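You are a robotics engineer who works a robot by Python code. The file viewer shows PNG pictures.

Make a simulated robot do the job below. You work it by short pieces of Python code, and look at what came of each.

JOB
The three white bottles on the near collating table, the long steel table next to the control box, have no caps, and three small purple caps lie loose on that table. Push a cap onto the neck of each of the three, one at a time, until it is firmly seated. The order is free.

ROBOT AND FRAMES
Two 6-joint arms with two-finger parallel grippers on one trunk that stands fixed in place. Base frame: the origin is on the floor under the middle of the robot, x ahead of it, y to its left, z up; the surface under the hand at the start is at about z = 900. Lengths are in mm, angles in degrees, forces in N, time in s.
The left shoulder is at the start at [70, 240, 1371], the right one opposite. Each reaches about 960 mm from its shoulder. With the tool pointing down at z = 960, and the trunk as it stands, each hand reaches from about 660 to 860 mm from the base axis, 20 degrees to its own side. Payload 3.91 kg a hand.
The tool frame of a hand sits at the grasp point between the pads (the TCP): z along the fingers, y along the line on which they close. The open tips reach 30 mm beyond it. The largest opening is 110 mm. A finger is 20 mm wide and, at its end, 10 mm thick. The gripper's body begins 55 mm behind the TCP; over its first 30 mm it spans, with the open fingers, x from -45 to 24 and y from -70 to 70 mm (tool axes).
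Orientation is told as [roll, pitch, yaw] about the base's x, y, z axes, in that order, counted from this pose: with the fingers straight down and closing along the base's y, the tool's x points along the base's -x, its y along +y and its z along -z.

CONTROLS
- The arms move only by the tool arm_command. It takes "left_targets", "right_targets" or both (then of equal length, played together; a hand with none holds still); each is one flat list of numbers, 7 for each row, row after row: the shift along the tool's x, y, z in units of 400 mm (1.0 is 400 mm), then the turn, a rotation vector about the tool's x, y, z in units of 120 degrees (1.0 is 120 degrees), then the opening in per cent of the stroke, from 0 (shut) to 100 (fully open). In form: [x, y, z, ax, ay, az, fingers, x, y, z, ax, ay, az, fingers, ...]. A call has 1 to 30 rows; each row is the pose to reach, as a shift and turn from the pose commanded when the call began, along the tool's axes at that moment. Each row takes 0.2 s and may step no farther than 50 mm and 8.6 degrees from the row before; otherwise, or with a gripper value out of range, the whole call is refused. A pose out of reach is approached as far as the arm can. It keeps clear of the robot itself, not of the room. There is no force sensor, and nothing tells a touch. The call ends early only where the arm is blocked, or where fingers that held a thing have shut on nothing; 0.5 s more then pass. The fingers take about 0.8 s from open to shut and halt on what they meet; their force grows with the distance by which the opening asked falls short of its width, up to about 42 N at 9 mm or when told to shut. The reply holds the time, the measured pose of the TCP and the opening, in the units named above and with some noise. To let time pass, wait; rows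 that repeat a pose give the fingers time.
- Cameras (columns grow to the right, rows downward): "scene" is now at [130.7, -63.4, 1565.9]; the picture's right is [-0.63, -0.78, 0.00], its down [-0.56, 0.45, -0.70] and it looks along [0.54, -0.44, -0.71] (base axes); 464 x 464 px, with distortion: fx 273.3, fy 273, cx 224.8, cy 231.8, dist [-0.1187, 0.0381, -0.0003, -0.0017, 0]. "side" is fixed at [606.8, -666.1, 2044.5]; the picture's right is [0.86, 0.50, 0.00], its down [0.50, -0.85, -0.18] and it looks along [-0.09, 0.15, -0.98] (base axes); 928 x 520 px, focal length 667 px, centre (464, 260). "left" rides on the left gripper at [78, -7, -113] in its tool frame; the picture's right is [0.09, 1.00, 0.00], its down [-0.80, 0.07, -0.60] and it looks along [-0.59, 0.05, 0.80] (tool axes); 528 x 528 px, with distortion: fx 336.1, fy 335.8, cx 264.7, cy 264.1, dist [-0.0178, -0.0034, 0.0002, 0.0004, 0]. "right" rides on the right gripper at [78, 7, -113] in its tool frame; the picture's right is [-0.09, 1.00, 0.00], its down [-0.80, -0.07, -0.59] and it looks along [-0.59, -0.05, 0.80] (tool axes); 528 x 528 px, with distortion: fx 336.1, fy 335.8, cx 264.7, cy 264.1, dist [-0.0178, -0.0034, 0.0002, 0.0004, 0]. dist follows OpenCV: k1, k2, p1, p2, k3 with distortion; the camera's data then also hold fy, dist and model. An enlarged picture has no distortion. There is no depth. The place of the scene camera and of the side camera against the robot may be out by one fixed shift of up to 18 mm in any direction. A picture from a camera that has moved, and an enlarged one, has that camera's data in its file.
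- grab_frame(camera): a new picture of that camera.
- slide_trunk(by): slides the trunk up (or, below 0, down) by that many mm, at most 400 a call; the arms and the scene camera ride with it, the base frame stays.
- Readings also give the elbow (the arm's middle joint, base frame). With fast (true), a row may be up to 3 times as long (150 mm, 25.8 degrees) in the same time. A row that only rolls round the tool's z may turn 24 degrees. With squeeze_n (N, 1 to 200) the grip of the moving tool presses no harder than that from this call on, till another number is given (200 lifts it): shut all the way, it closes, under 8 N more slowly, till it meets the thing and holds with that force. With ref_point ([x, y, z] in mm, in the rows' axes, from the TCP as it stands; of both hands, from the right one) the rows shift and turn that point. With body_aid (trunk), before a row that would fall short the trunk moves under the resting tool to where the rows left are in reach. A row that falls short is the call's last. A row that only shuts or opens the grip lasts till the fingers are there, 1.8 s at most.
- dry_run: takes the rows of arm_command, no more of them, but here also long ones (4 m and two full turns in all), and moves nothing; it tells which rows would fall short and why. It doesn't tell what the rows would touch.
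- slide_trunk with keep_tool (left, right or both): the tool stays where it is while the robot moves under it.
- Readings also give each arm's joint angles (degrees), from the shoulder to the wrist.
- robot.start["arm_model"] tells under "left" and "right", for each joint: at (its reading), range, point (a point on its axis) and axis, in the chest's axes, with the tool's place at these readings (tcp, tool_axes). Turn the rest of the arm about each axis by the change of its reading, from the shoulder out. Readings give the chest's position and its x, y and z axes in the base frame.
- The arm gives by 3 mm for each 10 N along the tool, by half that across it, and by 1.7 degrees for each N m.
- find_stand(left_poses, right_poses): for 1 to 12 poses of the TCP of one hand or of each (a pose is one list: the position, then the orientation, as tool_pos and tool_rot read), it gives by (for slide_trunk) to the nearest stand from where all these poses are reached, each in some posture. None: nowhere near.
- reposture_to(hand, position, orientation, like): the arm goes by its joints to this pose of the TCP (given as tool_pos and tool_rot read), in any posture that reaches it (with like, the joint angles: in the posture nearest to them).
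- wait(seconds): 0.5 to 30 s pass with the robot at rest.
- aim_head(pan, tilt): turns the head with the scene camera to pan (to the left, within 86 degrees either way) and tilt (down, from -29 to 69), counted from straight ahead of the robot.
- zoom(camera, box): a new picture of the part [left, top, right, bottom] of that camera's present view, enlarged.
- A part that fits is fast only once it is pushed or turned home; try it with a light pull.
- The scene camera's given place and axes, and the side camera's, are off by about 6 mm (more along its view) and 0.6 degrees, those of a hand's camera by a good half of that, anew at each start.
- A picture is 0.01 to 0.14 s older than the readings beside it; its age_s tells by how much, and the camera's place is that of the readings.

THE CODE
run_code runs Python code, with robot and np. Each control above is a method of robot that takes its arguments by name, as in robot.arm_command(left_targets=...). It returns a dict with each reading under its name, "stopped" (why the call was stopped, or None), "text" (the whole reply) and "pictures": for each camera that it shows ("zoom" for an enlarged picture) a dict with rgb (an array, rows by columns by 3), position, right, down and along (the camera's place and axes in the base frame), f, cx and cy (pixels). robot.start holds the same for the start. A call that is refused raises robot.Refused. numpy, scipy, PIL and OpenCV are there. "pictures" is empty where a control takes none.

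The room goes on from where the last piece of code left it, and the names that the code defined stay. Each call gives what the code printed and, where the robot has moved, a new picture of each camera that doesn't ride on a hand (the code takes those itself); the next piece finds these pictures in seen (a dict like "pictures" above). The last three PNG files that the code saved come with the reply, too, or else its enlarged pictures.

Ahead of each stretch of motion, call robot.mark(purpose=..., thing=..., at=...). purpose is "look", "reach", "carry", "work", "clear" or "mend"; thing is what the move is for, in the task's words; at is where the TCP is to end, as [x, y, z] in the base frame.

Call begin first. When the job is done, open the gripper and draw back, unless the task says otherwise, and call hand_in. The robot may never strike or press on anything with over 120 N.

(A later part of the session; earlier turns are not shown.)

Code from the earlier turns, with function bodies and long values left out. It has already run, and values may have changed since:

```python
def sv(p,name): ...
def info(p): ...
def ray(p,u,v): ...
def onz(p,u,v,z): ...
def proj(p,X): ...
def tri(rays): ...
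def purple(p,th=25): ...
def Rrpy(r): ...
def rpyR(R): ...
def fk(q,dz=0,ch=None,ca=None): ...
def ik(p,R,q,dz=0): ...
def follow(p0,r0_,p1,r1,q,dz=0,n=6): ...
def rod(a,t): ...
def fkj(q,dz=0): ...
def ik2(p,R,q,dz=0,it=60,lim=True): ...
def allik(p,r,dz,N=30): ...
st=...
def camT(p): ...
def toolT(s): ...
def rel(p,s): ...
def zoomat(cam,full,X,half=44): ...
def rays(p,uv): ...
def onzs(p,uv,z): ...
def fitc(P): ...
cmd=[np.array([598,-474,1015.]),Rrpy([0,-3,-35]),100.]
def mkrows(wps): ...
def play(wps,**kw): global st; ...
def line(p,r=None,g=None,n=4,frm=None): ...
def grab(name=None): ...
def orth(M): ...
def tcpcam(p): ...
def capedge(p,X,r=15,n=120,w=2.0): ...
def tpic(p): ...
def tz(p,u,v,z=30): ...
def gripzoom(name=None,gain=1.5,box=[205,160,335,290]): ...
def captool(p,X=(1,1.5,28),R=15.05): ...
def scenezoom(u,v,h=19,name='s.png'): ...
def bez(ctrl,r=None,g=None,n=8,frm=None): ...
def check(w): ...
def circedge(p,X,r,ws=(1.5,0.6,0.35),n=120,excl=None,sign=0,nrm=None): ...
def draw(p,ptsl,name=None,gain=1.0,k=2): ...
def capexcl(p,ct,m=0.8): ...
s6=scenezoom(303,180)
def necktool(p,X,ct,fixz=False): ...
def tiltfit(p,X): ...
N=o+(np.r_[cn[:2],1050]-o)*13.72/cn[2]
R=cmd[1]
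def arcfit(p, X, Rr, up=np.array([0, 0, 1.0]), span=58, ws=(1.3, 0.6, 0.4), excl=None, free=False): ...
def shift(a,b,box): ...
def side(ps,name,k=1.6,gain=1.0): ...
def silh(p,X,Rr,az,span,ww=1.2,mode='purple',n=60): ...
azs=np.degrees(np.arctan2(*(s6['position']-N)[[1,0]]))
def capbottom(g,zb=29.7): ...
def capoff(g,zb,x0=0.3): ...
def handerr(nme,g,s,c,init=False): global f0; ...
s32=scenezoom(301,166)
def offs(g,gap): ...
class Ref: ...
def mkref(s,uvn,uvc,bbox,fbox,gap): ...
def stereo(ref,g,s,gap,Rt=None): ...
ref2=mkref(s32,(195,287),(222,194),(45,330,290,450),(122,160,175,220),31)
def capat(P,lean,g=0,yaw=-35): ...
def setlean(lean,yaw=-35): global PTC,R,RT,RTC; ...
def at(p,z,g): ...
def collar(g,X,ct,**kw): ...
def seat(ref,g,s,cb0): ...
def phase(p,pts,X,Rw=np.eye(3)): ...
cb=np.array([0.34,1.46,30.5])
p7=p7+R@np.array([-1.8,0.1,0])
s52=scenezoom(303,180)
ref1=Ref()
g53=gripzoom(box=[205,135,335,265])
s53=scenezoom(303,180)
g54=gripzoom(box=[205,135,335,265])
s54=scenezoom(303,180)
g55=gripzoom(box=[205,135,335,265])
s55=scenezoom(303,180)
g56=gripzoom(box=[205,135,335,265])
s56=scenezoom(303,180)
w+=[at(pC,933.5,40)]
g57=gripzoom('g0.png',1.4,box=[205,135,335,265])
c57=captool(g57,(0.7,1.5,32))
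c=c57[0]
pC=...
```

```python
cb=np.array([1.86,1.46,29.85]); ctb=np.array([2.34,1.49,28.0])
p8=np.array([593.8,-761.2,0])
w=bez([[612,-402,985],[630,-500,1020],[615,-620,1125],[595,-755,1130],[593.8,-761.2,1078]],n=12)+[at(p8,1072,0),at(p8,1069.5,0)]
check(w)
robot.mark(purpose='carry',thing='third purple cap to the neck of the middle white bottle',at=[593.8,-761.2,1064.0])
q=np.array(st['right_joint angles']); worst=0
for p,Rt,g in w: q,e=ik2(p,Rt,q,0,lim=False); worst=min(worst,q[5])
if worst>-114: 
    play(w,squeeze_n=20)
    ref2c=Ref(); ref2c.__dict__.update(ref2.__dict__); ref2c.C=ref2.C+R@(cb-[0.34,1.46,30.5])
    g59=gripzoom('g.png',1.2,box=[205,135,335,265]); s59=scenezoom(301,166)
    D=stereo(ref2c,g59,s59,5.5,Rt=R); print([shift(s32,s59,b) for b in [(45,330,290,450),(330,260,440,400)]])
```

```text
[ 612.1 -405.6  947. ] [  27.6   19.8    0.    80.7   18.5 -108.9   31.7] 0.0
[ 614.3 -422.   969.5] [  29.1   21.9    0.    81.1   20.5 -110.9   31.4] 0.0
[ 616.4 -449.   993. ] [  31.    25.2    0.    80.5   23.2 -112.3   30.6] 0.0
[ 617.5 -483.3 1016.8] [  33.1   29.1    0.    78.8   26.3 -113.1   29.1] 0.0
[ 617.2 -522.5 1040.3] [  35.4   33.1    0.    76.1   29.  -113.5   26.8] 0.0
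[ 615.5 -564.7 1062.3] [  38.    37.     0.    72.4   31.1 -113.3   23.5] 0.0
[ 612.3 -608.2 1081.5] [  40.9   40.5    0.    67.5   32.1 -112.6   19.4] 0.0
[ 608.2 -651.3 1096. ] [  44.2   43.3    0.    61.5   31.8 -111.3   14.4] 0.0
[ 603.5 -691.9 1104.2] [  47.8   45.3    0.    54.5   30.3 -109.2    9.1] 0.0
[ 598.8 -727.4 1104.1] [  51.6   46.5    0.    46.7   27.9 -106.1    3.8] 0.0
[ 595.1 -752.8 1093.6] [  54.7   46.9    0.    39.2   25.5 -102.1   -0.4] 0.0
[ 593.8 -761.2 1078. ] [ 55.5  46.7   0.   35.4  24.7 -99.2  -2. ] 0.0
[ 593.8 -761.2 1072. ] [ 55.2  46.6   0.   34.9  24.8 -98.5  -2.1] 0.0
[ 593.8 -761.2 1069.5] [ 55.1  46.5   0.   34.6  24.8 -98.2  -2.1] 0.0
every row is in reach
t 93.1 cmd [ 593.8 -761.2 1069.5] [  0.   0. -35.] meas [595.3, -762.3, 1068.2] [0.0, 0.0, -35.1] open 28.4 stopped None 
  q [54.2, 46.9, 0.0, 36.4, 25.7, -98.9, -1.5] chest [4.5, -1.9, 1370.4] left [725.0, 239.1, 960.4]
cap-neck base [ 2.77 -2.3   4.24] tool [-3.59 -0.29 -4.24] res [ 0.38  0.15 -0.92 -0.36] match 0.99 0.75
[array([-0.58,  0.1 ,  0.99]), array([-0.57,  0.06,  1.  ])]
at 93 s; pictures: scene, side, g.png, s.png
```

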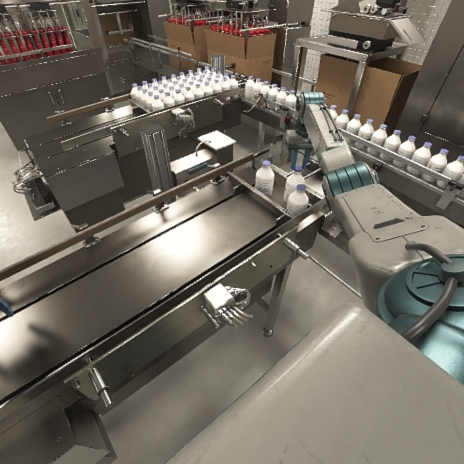

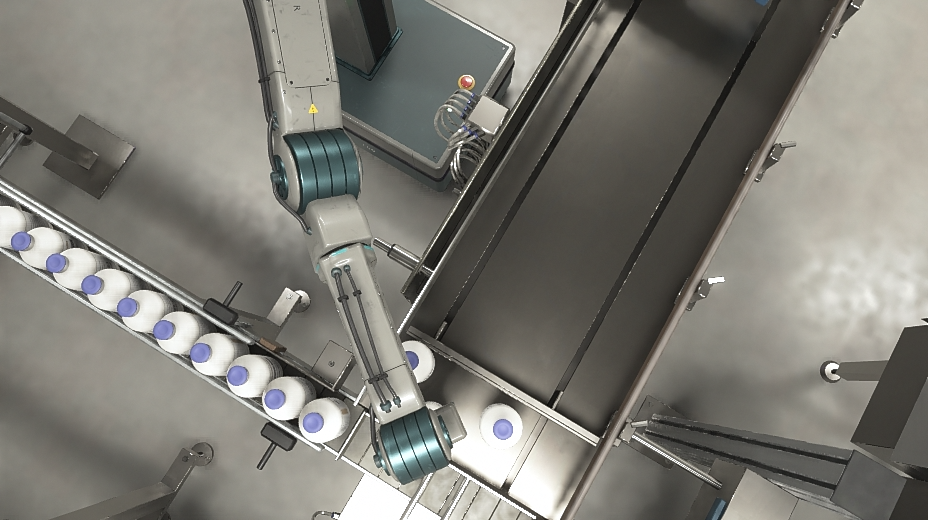

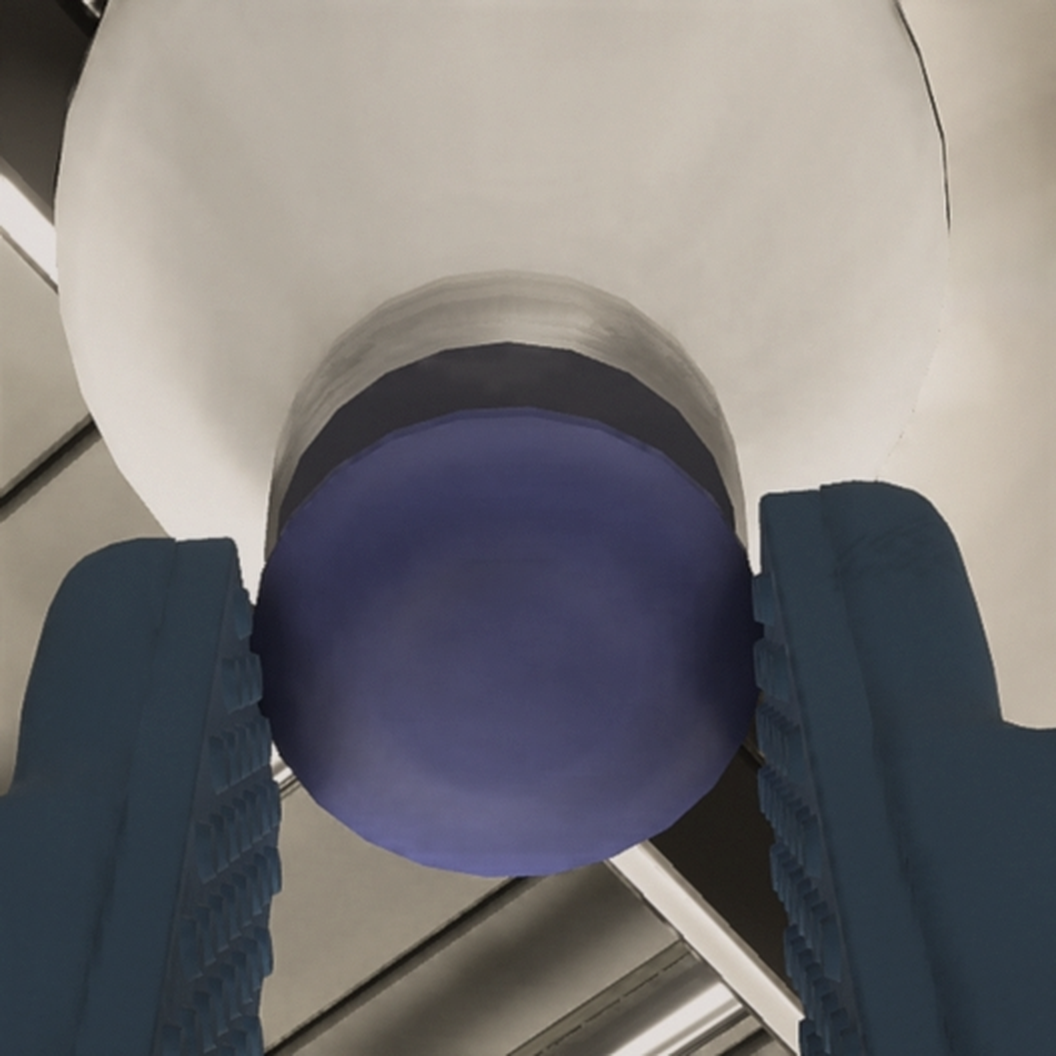

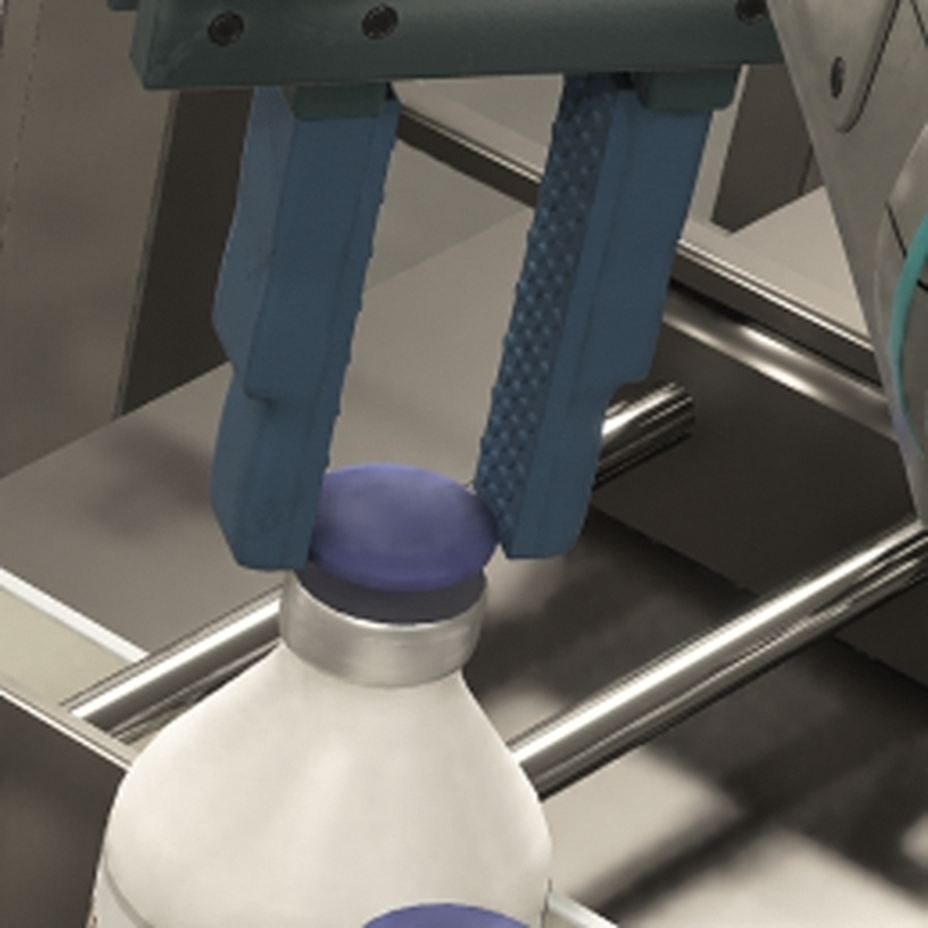

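```python
p8=p8+R@np.array([1.5,0.2,0])
play([at(p8,1067.8,0),at(p8,1066,0)])
def look2(gap):
    g=gripzoom('g.png',1.2,box=[205,135,335,265]); s=scenezoom(301,166); D=stereo(ref2c,g,s,gap,Rt=R)
    m=shift(s59,s,(45,330,290,445))[:2]-shift(s59,s,(330,260,440,400))[:2]; print('bottle moved px',m,st['chest axes'][2]); return g,s,D,m
g60,s60,D,m=look2(2)
```

```text
t 94.1 cmd [ 592.69 -760.18 1066.  ] [  0.   0. -35.] meas [593.4, -760.4, 1065.1] [0.0, 0.0, -35.1] open 28.4 stopped None 
  q [53.0, 47.1, 0.0, 37.5, 26.5, -99.1, -1.0] chest [4.7, -2.0, 1370.3] left [725.2, 239.0, 960.2]
cap-neck base [ 0.2  -0.51  1.29] tool [-0.46 -0.3  -1.29] res [ 0.27  0.11 -0.64 -0.27] match 0.98 0.72
bottle moved px [-0.29 -0.18] [0.0038, -0.0017, 1.0]
at 94 s; pictures: scene, side, g.png, s.png
```

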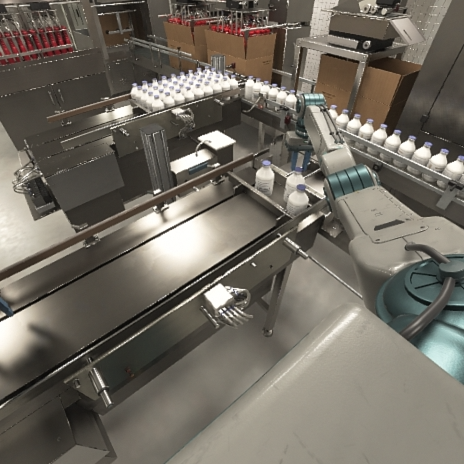

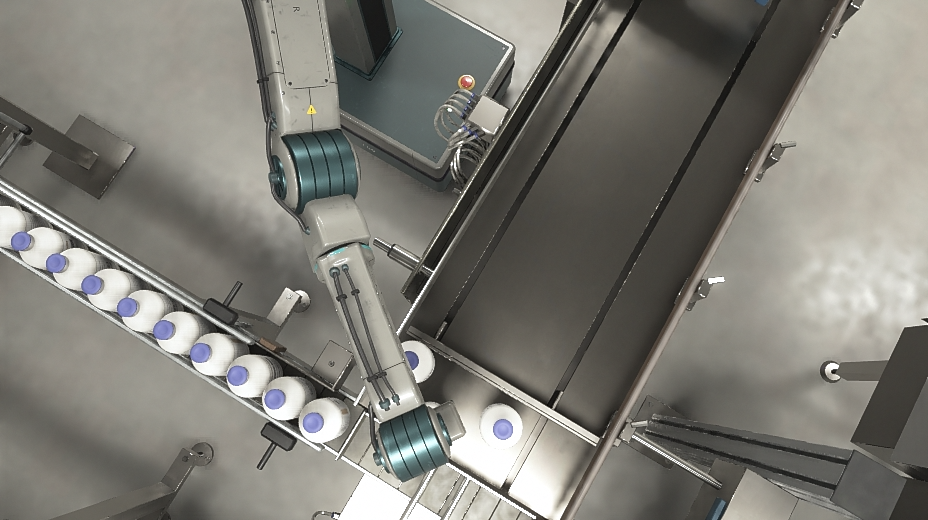

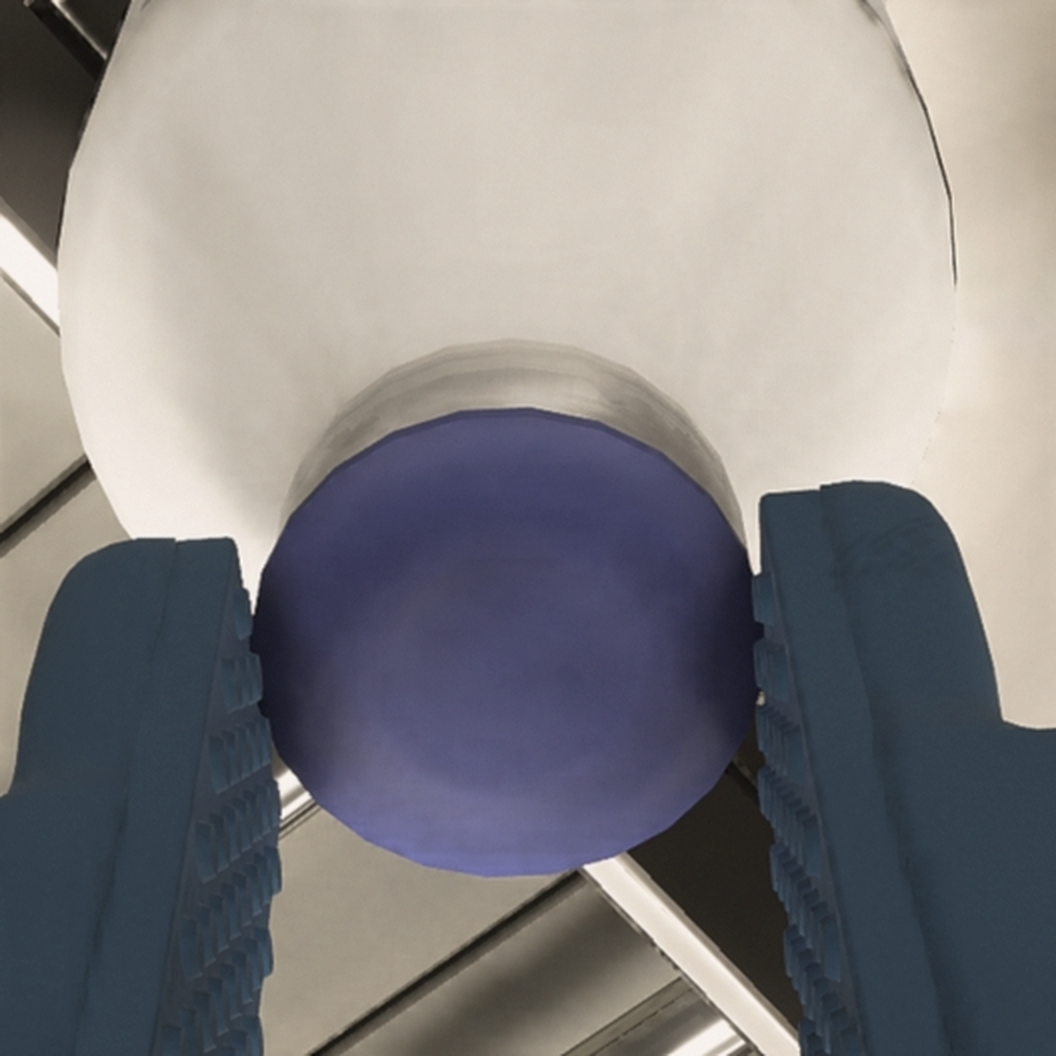

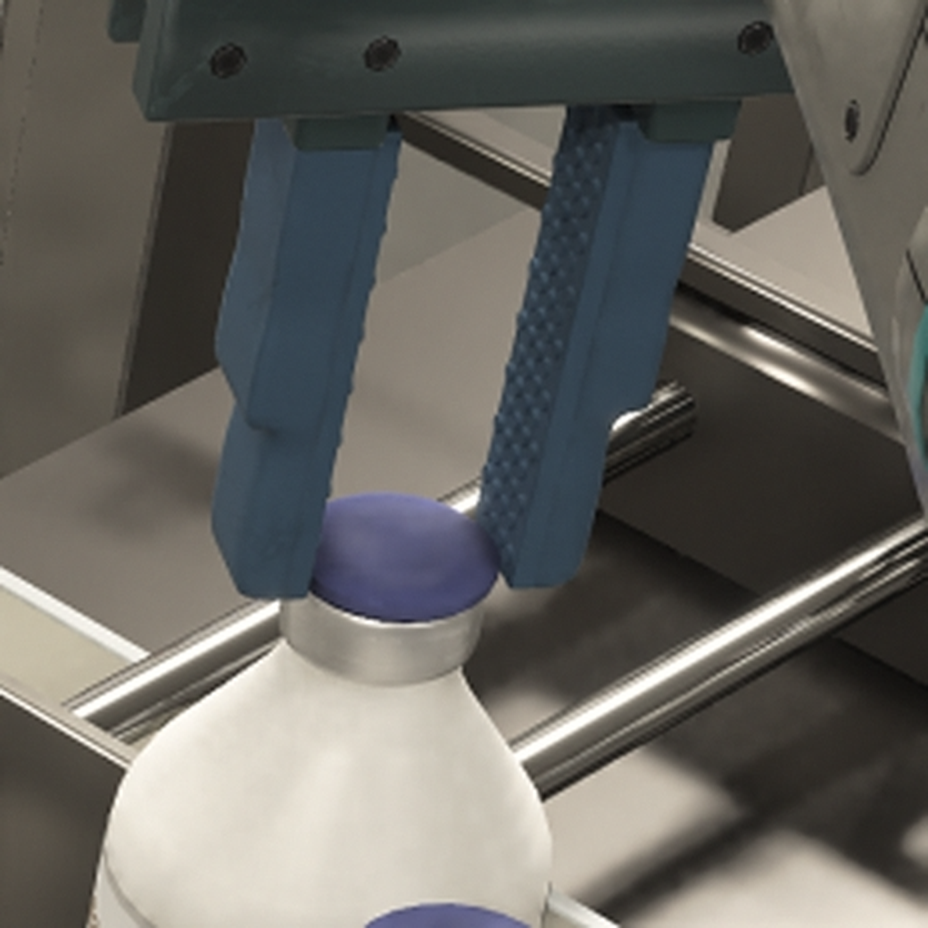

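```python
p8=p8+R@np.array([-0.2,0.2,0]); ref2c.bbox=(45,330,290,440)
robot.mark(purpose='work',thing='press the third purple cap home on the middle bottle',at=[float(p8[0]),float(p8[1]),1051.5])
play([at(p8,z,0) for z in (1064.5,1062,1058.5,1054.5,1051.5,1051.5)])
g61=gripzoom(box=[205,135,335,265]); s61=scenezoom(301,166); seat(ref2c,g61,s61,cb); print(st['chest axes'][2],captool(g61,ctb))
robot.mark(purpose='work',thing='check the third purple cap with a light pull',at=[float(p8[0]),float(p8[1]),1068.0])
play([at(p8,z,0) for z in (1056.5,1061.5,1064.5,1066.5,1068)],squeeze_n=10)
g62=gripzoom(box=[205,135,335,265]); s62=scenezoom(301,166); seat(ref2c,g62,s62,cb); print(st['chest axes'][2],captool(g62,ctb),captool(g60,ctb))
print([shift(s60,s62,b) for b in [(45,330,290,440),(330,260,440,400)]])
side([g61,g62],'g.png',1.8,1.2); side([s60,s62],'s.png',2)
```

```text
t 95.3 cmd [ 592.96 -760.13 1051.5 ] [  0.   0. -35.] meas [594.6, -759.5, 1063.6] [-0.1, -0.8, -35.1] open 28.3 stopped None 
  q [53.3, 46.9, 0.0, 36.4, 26.3, -97.6, -1.3] chest [2.5, 1.6, 1369.9] left [721.9, 241.8, 961.1]
scene [-1.01  0.04] hand [-0.8  -0.02] dx,dy,h [-0.78  0.05  0.13] h if centred 0.57
[0.0015, 0.0015, 1.0] (array([ 2.58,  1.57, 27.46]), np.float64(0.09825923743685325), np.int64(100))
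t 96.9 cmd [ 592.96 -760.13 1068.  ] [  0.   0. -35.] meas [593.1, -762.1, 1065.5] [0.0, 0.3, -35.1] open 28.5 stopped None 
  q [53.3, 47.2, 0.0, 37.2, 26.3, -99.4, -1.2] chest [6.3, -2.4, 1370.6] left [724.8, 238.7, 961.6]
scene [-1.31  0.01] hand [-0.67  0.03] dx,dy,h [-0.52  0.17  0.48] h if centred 0.75
[0.0039, -0.002, 1.0] (array([ 2.96,  1.57, 26.82]), np.float64(0.11141895629455834), np.int64(102)) (array([ 3.09,  1.58, 26.76]), np.float64(0.11088482856358434), np.int64(97))
[array([ 6.08, -4.72,  0.89]), array([-0.47, -0.76,  1.  ])]
at 97 s; pictures: scene, side, g.png, s.png
```

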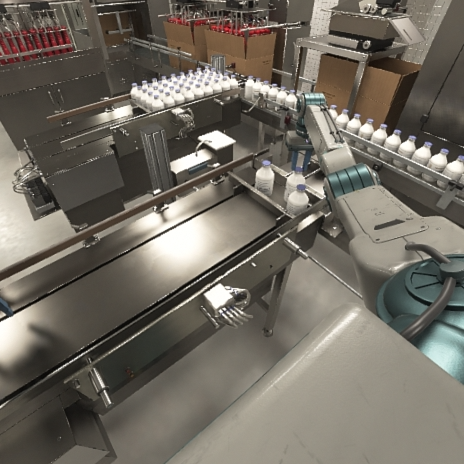

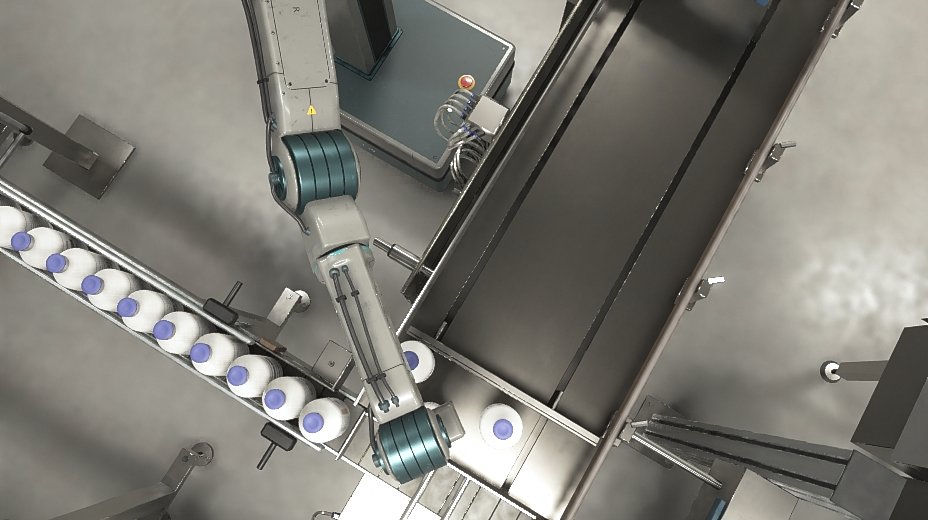

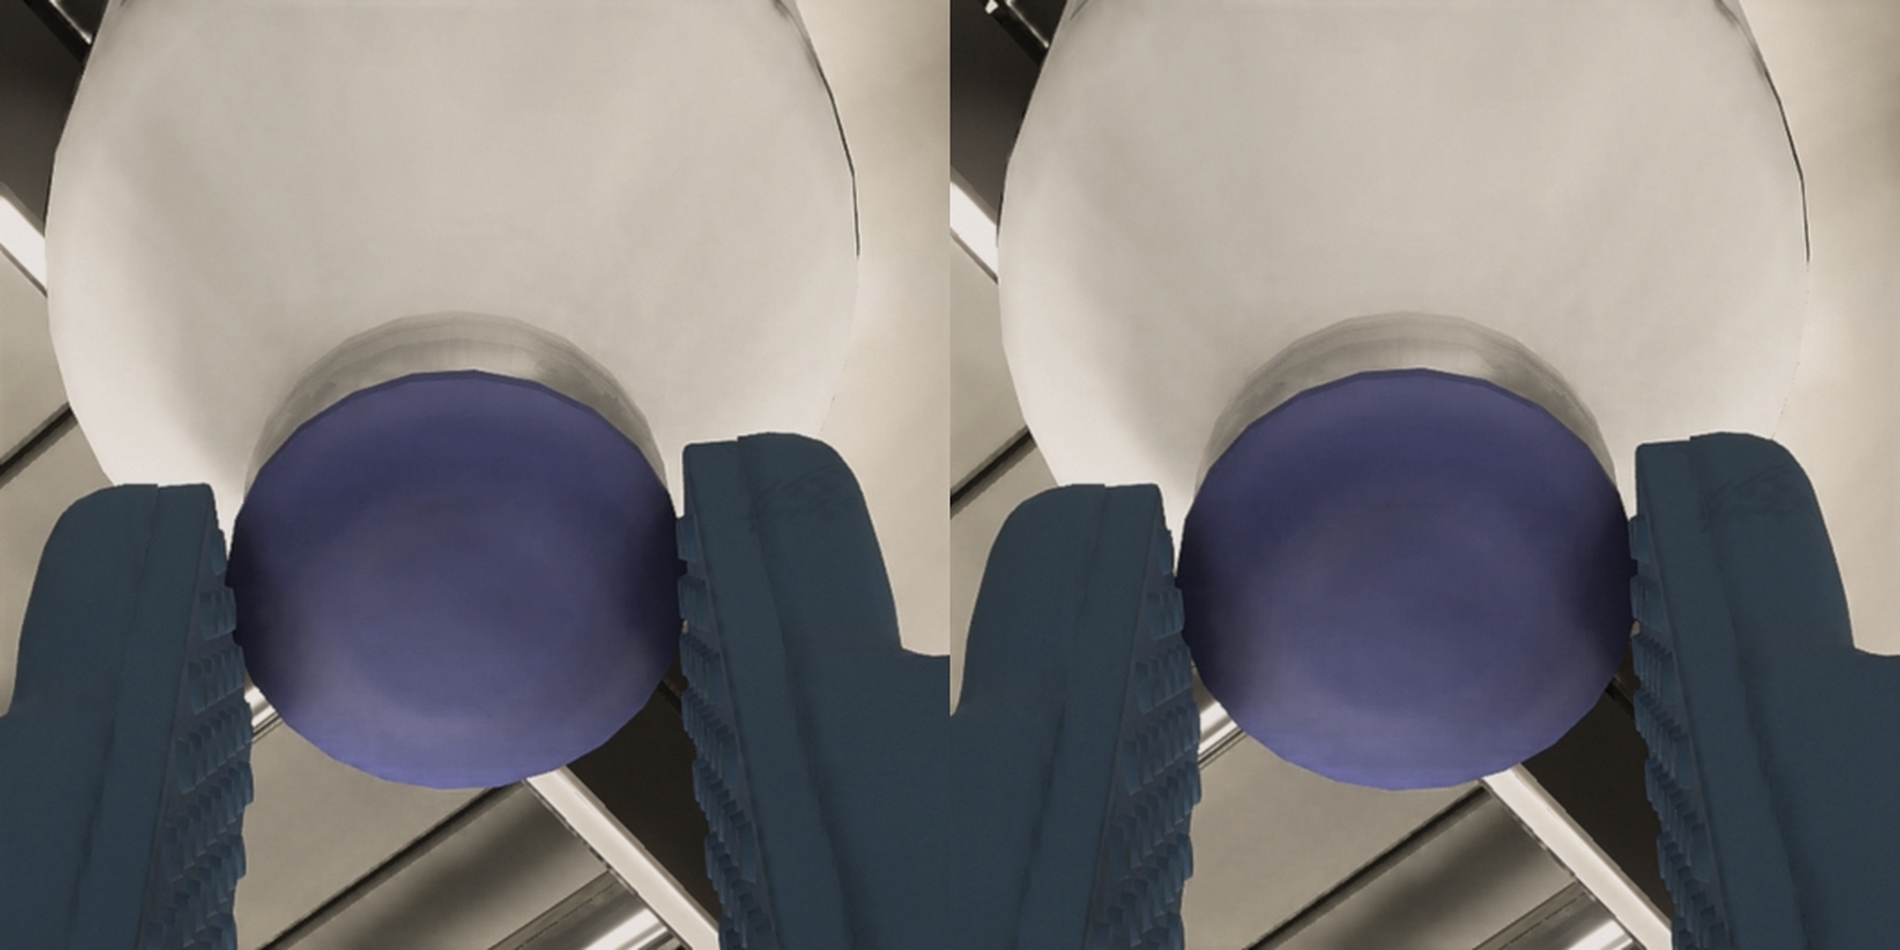

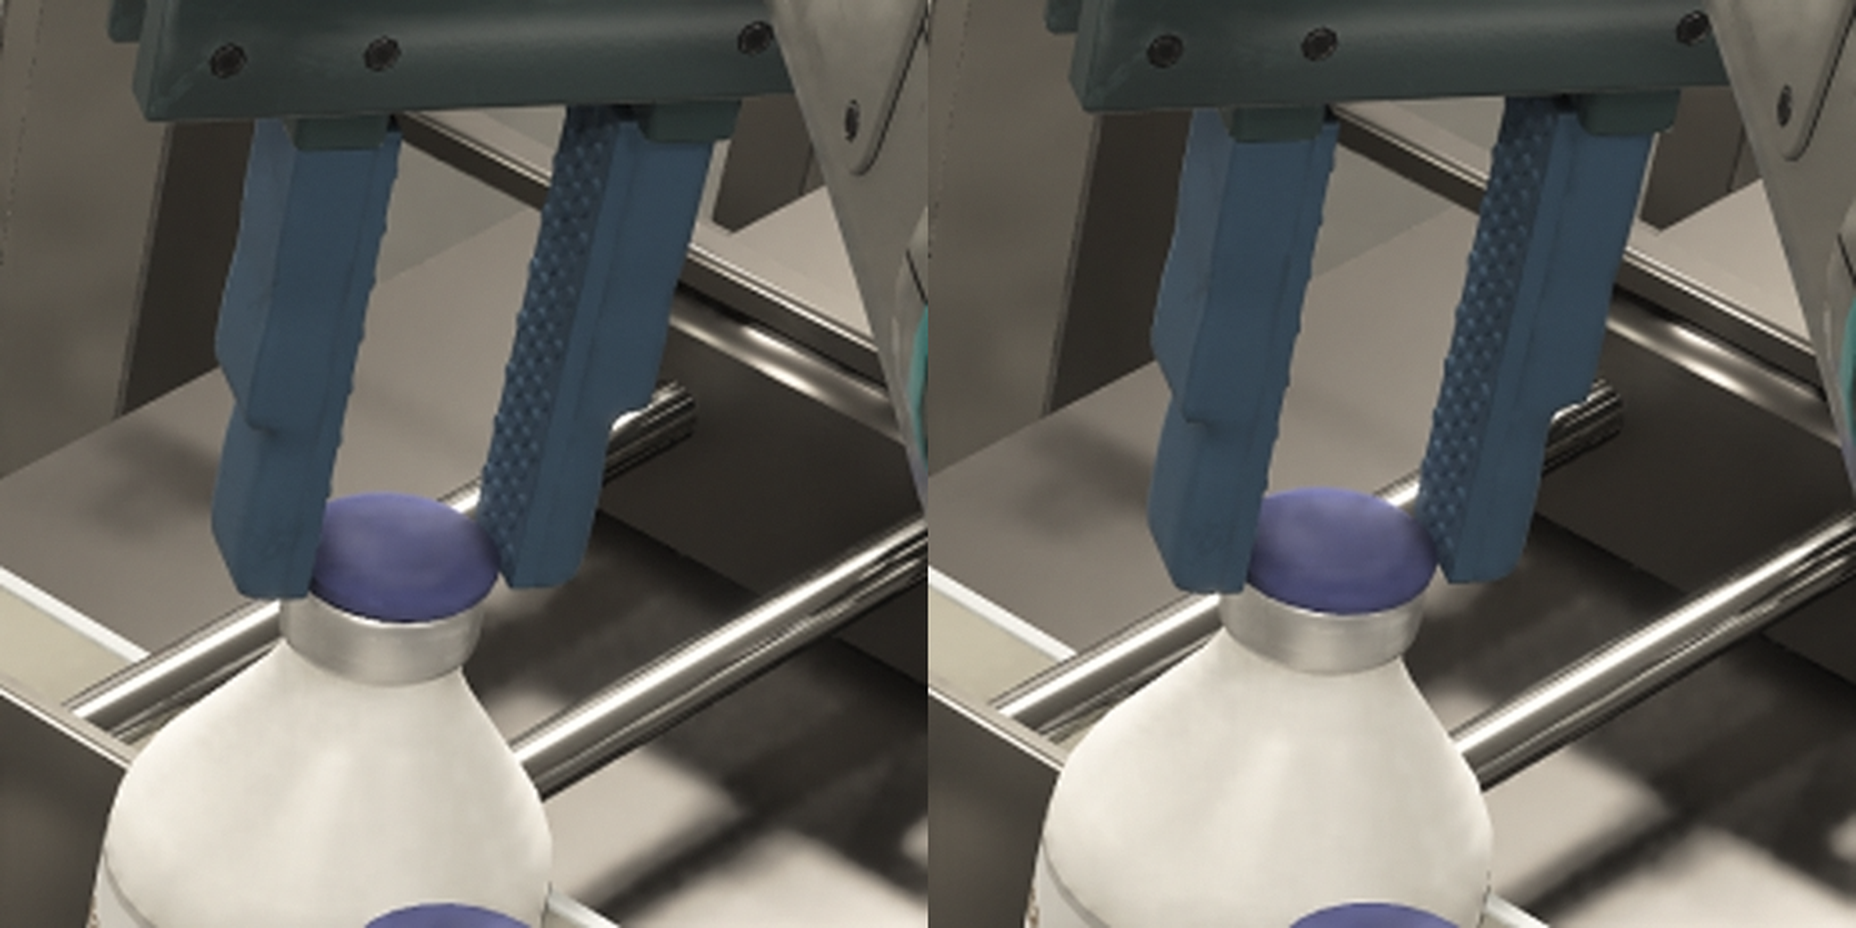

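```python
robot.mark(purpose='clear',thing='third purple cap, seated on the middle bottle',at=[575.0,-735.0,1175.0])
p8=p8+R@np.array([0.2,0.5,0])
play([at(p8,z,0) for z in (1065,1062.5,1060.5,1063)]+[at(p8,1063,45)])
g63=gripzoom('g.png',1.2,box=[205,135,335,265]); s63=scenezoom(301,166); seat(ref2c,g63,s63,capbottom(g63,captool(g63)[0][2]+2.4)[0])
w=[at(p8,1075,45)]; w+=bez([[592,-759,1130],[575,-735,1175]],g=100,n=5,frm=w[0]); check(w)
```

```text
t 98.7 cmd [ 593.09 -759.6  1063.  ] [  0.   0. -35.] meas [593.6, -758.7, 1061.9] [-0.2, 0.0, -35.1] open 49.8 stopped None 
  q [52.8, 46.9, 0.0, 37.4, 26.4, -98.9, -0.9] chest [4.6, -2.2, 1370.7] left [724.4, 239.1, 961.7]
scene [-0.82  0.41] hand [-0.66 -0.05] dx,dy,h [-0.79  0.16 -0.05] h if centred 0.38
[ 593.1 -759.6 1075. ] [ 54.7  46.7   0.   36.   25.2 -99.2  -1.6] 0.0
[ 592.5 -759.  1089.6] [  55.1   47.1    0.    37.6   25.3 -101.1   -1.3] 0.0
[ 590.2 -756.1 1113.7] [  55.3   47.9    0.    40.9   25.8 -104.5   -0.4] 0.0
[ 585.4 -749.6 1140.3] [  54.9   48.8    0.    45.5   27.1 -108.6    1.2] 0.0
[ 579.4 -741.1 1162.5] [  54.1   49.7    0.    50.2   28.9 -112.3    3.1] 0.0
[ 575. -735. 1175.] [  53.4   50.4    0.    53.1   30.3 -114.5    4.5] 0.0
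every row is in reach
at 99 s; pictures: scene, side, g.png, s.png
```

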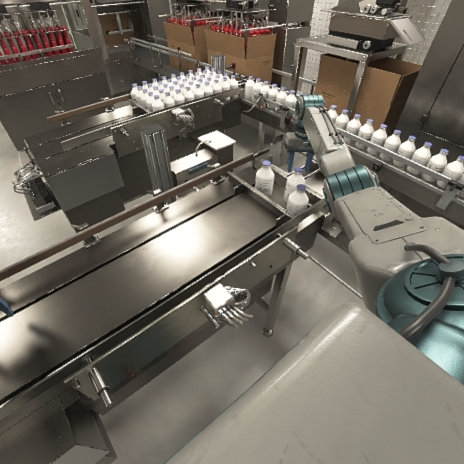

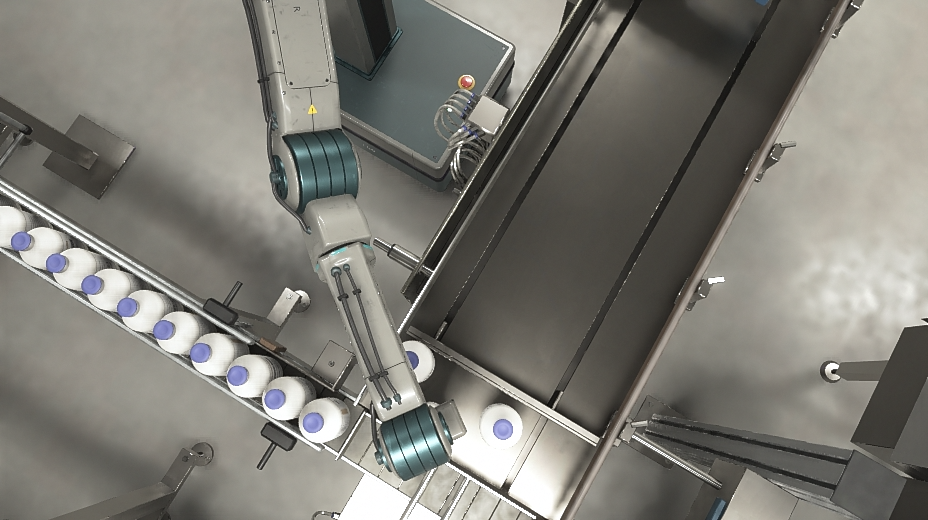

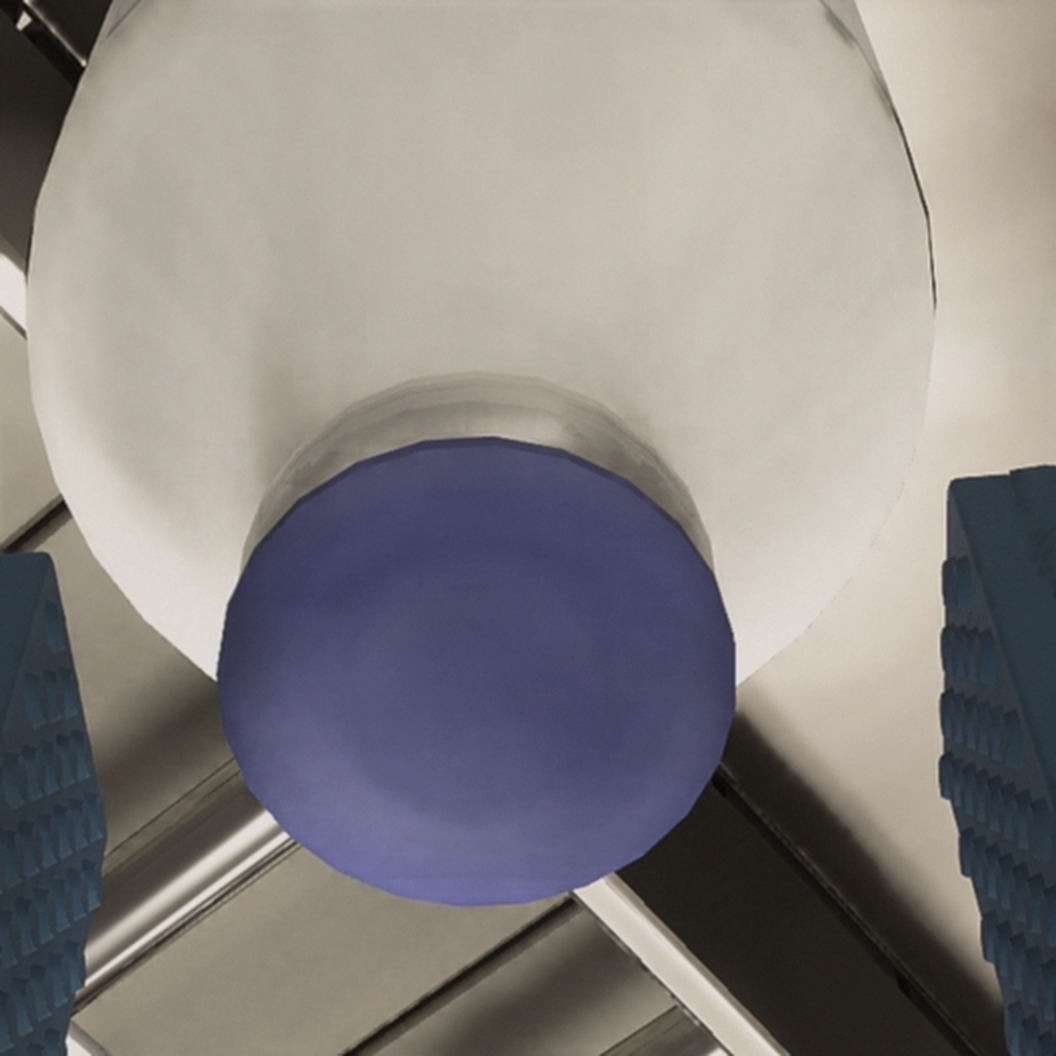

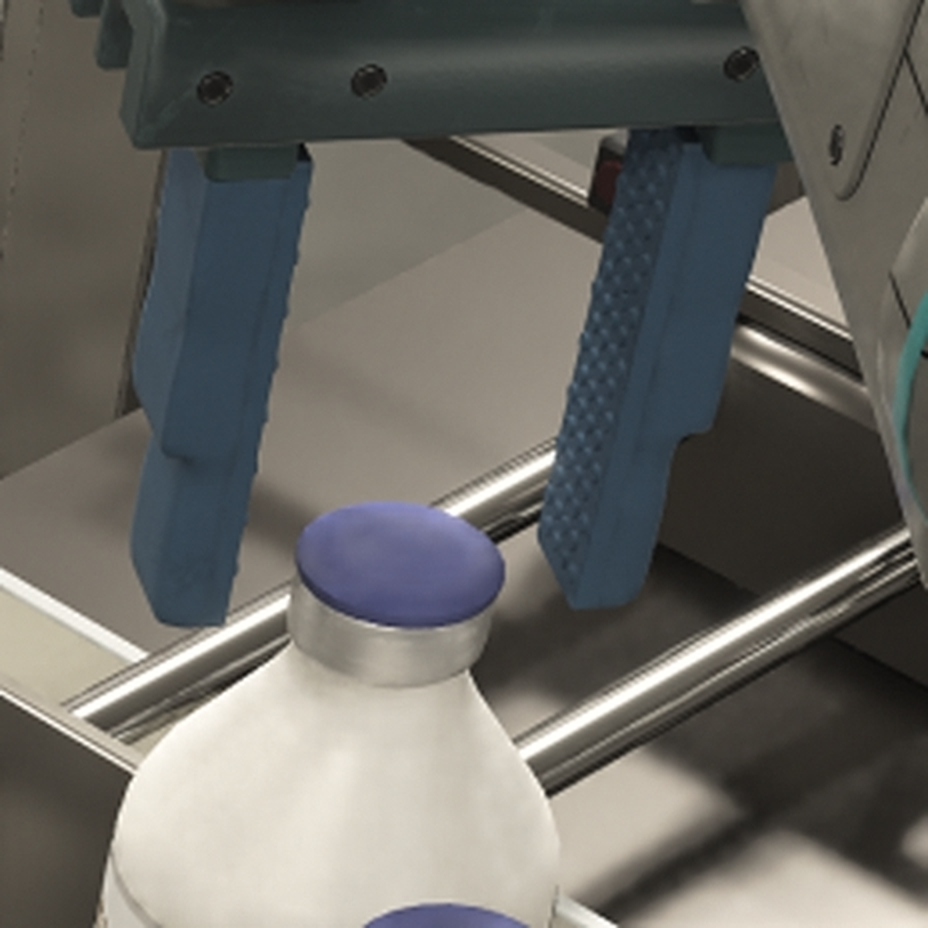

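```python
robot.mark(purpose='clear',thing='the three capped white bottles',at=[590.0,-755.0,1185.0])
w=[at(p8,1075,45)]; w+=bez([[593,-759.5,1130],[590,-755,1185]],r=[0,-10,-35],g=100,n=5,frm=w[0]); check(w)
play(w)
e1=robot.zoom(camera='scene',box=[245,150,320,225])['pictures']['zoom']; side([e1],'e1.png',2)
e2=robot.zoom(camera='side',box=[375,315,545,485])['pictures']['zoom']; sv(e2,'e2.png')
grab('e3.png')
```

```text
[ 593.1 -759.6 1075. ] [ 54.7  46.7   0.   36.   25.2 -99.2  -1.6] 0.0
[ 593.  -759.5 1090.2] [  53.7   47.5    0.    39.6   26.5 -100.5   -0.5] 0.0
[ 592.6 -758.9 1115.6] [  52.5   48.8    0.    44.8   28.4 -102.3    1.2] 0.0
[ 591.8 -757.7 1144.5] [  51.8   50.2    0.    49.9   30.1 -104.     3. ] 0.0
[ 590.8 -756.2 1169.9] [  51.6   51.4    0.    53.8   31.3 -105.2    4.4] 0.0
[ 590. -755. 1185.] [  51.6   52.1    0.    55.9   32.  -105.9    5.2] 0.0
every row is in reach
t 100.4 cmd [ 590. -755. 1185.] [ -0. -10. -35.] meas [592.0, -754.7, 1182.9] [-0.3, -9.7, -35.1] open 110.2 stopped None 
  q [51.1, 52.4, 0.0, 57.0, 32.4, -106.5, 5.8] chest [5.1, -2.3, 1370.7] left [724.9, 238.9, 961.3]
at 100 s; pictures: scene, side, e1.png, e2.png, e3.png
```

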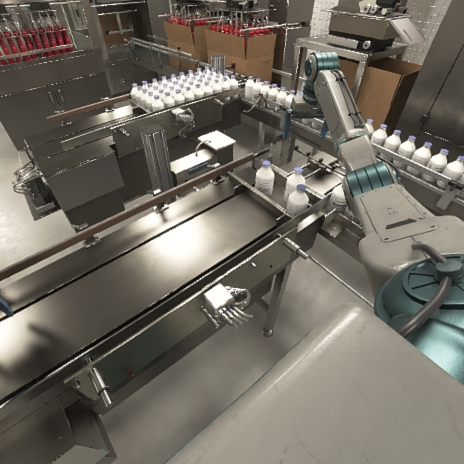

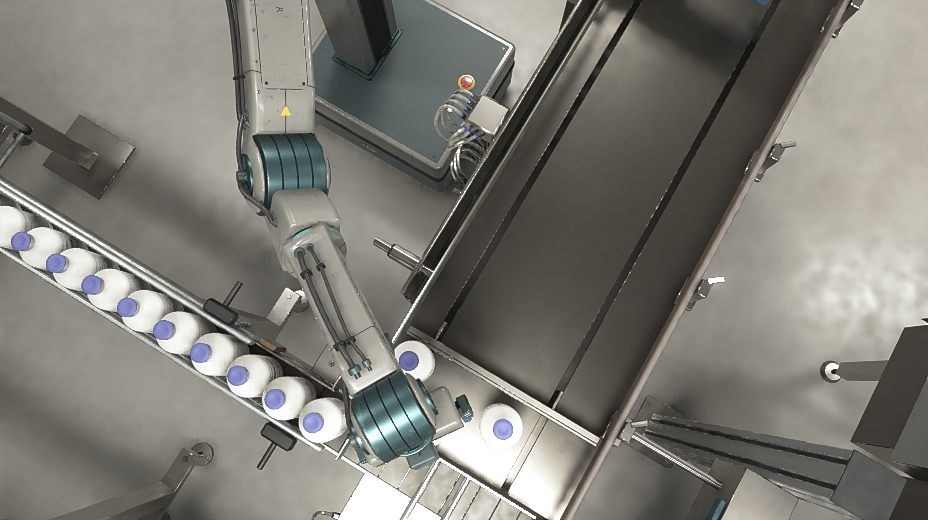

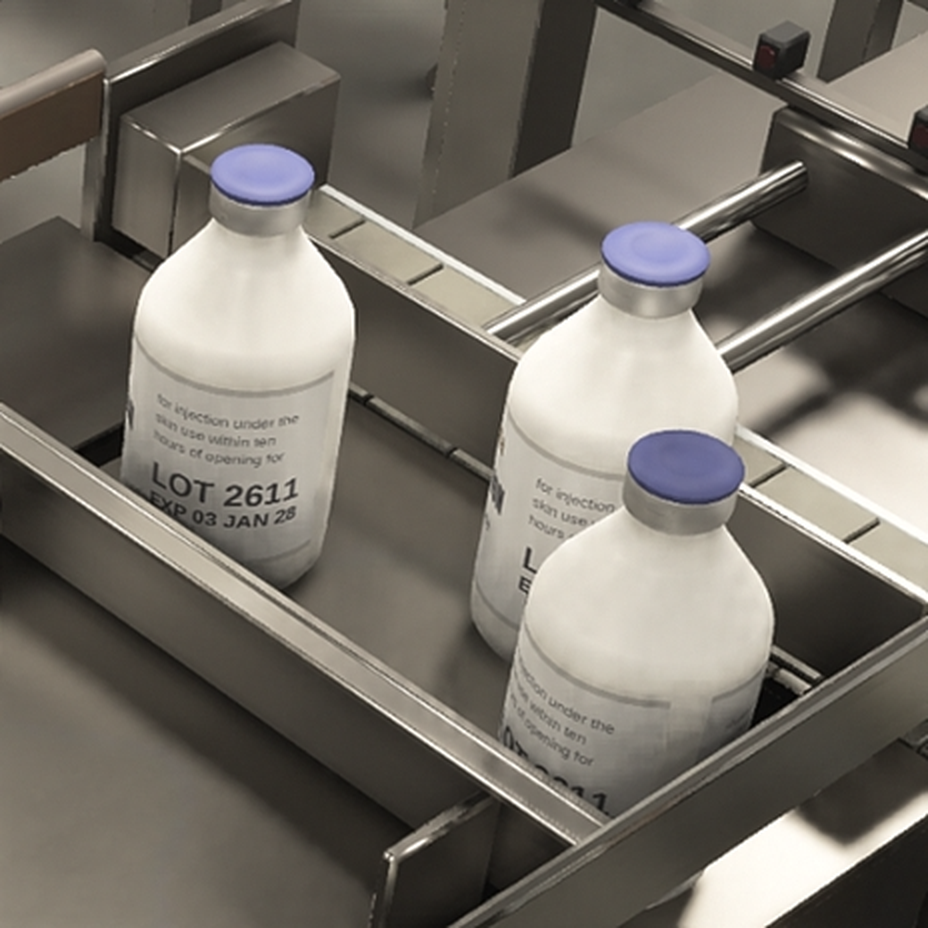

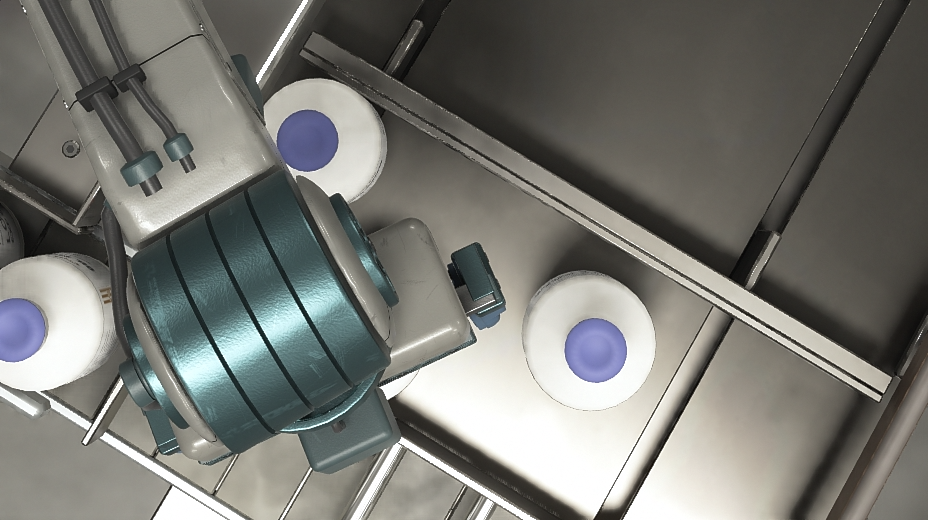

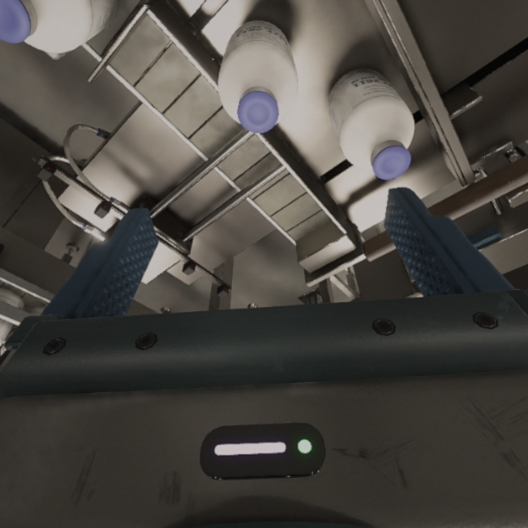

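Request:
hand_in()

```text
Handed in.
```

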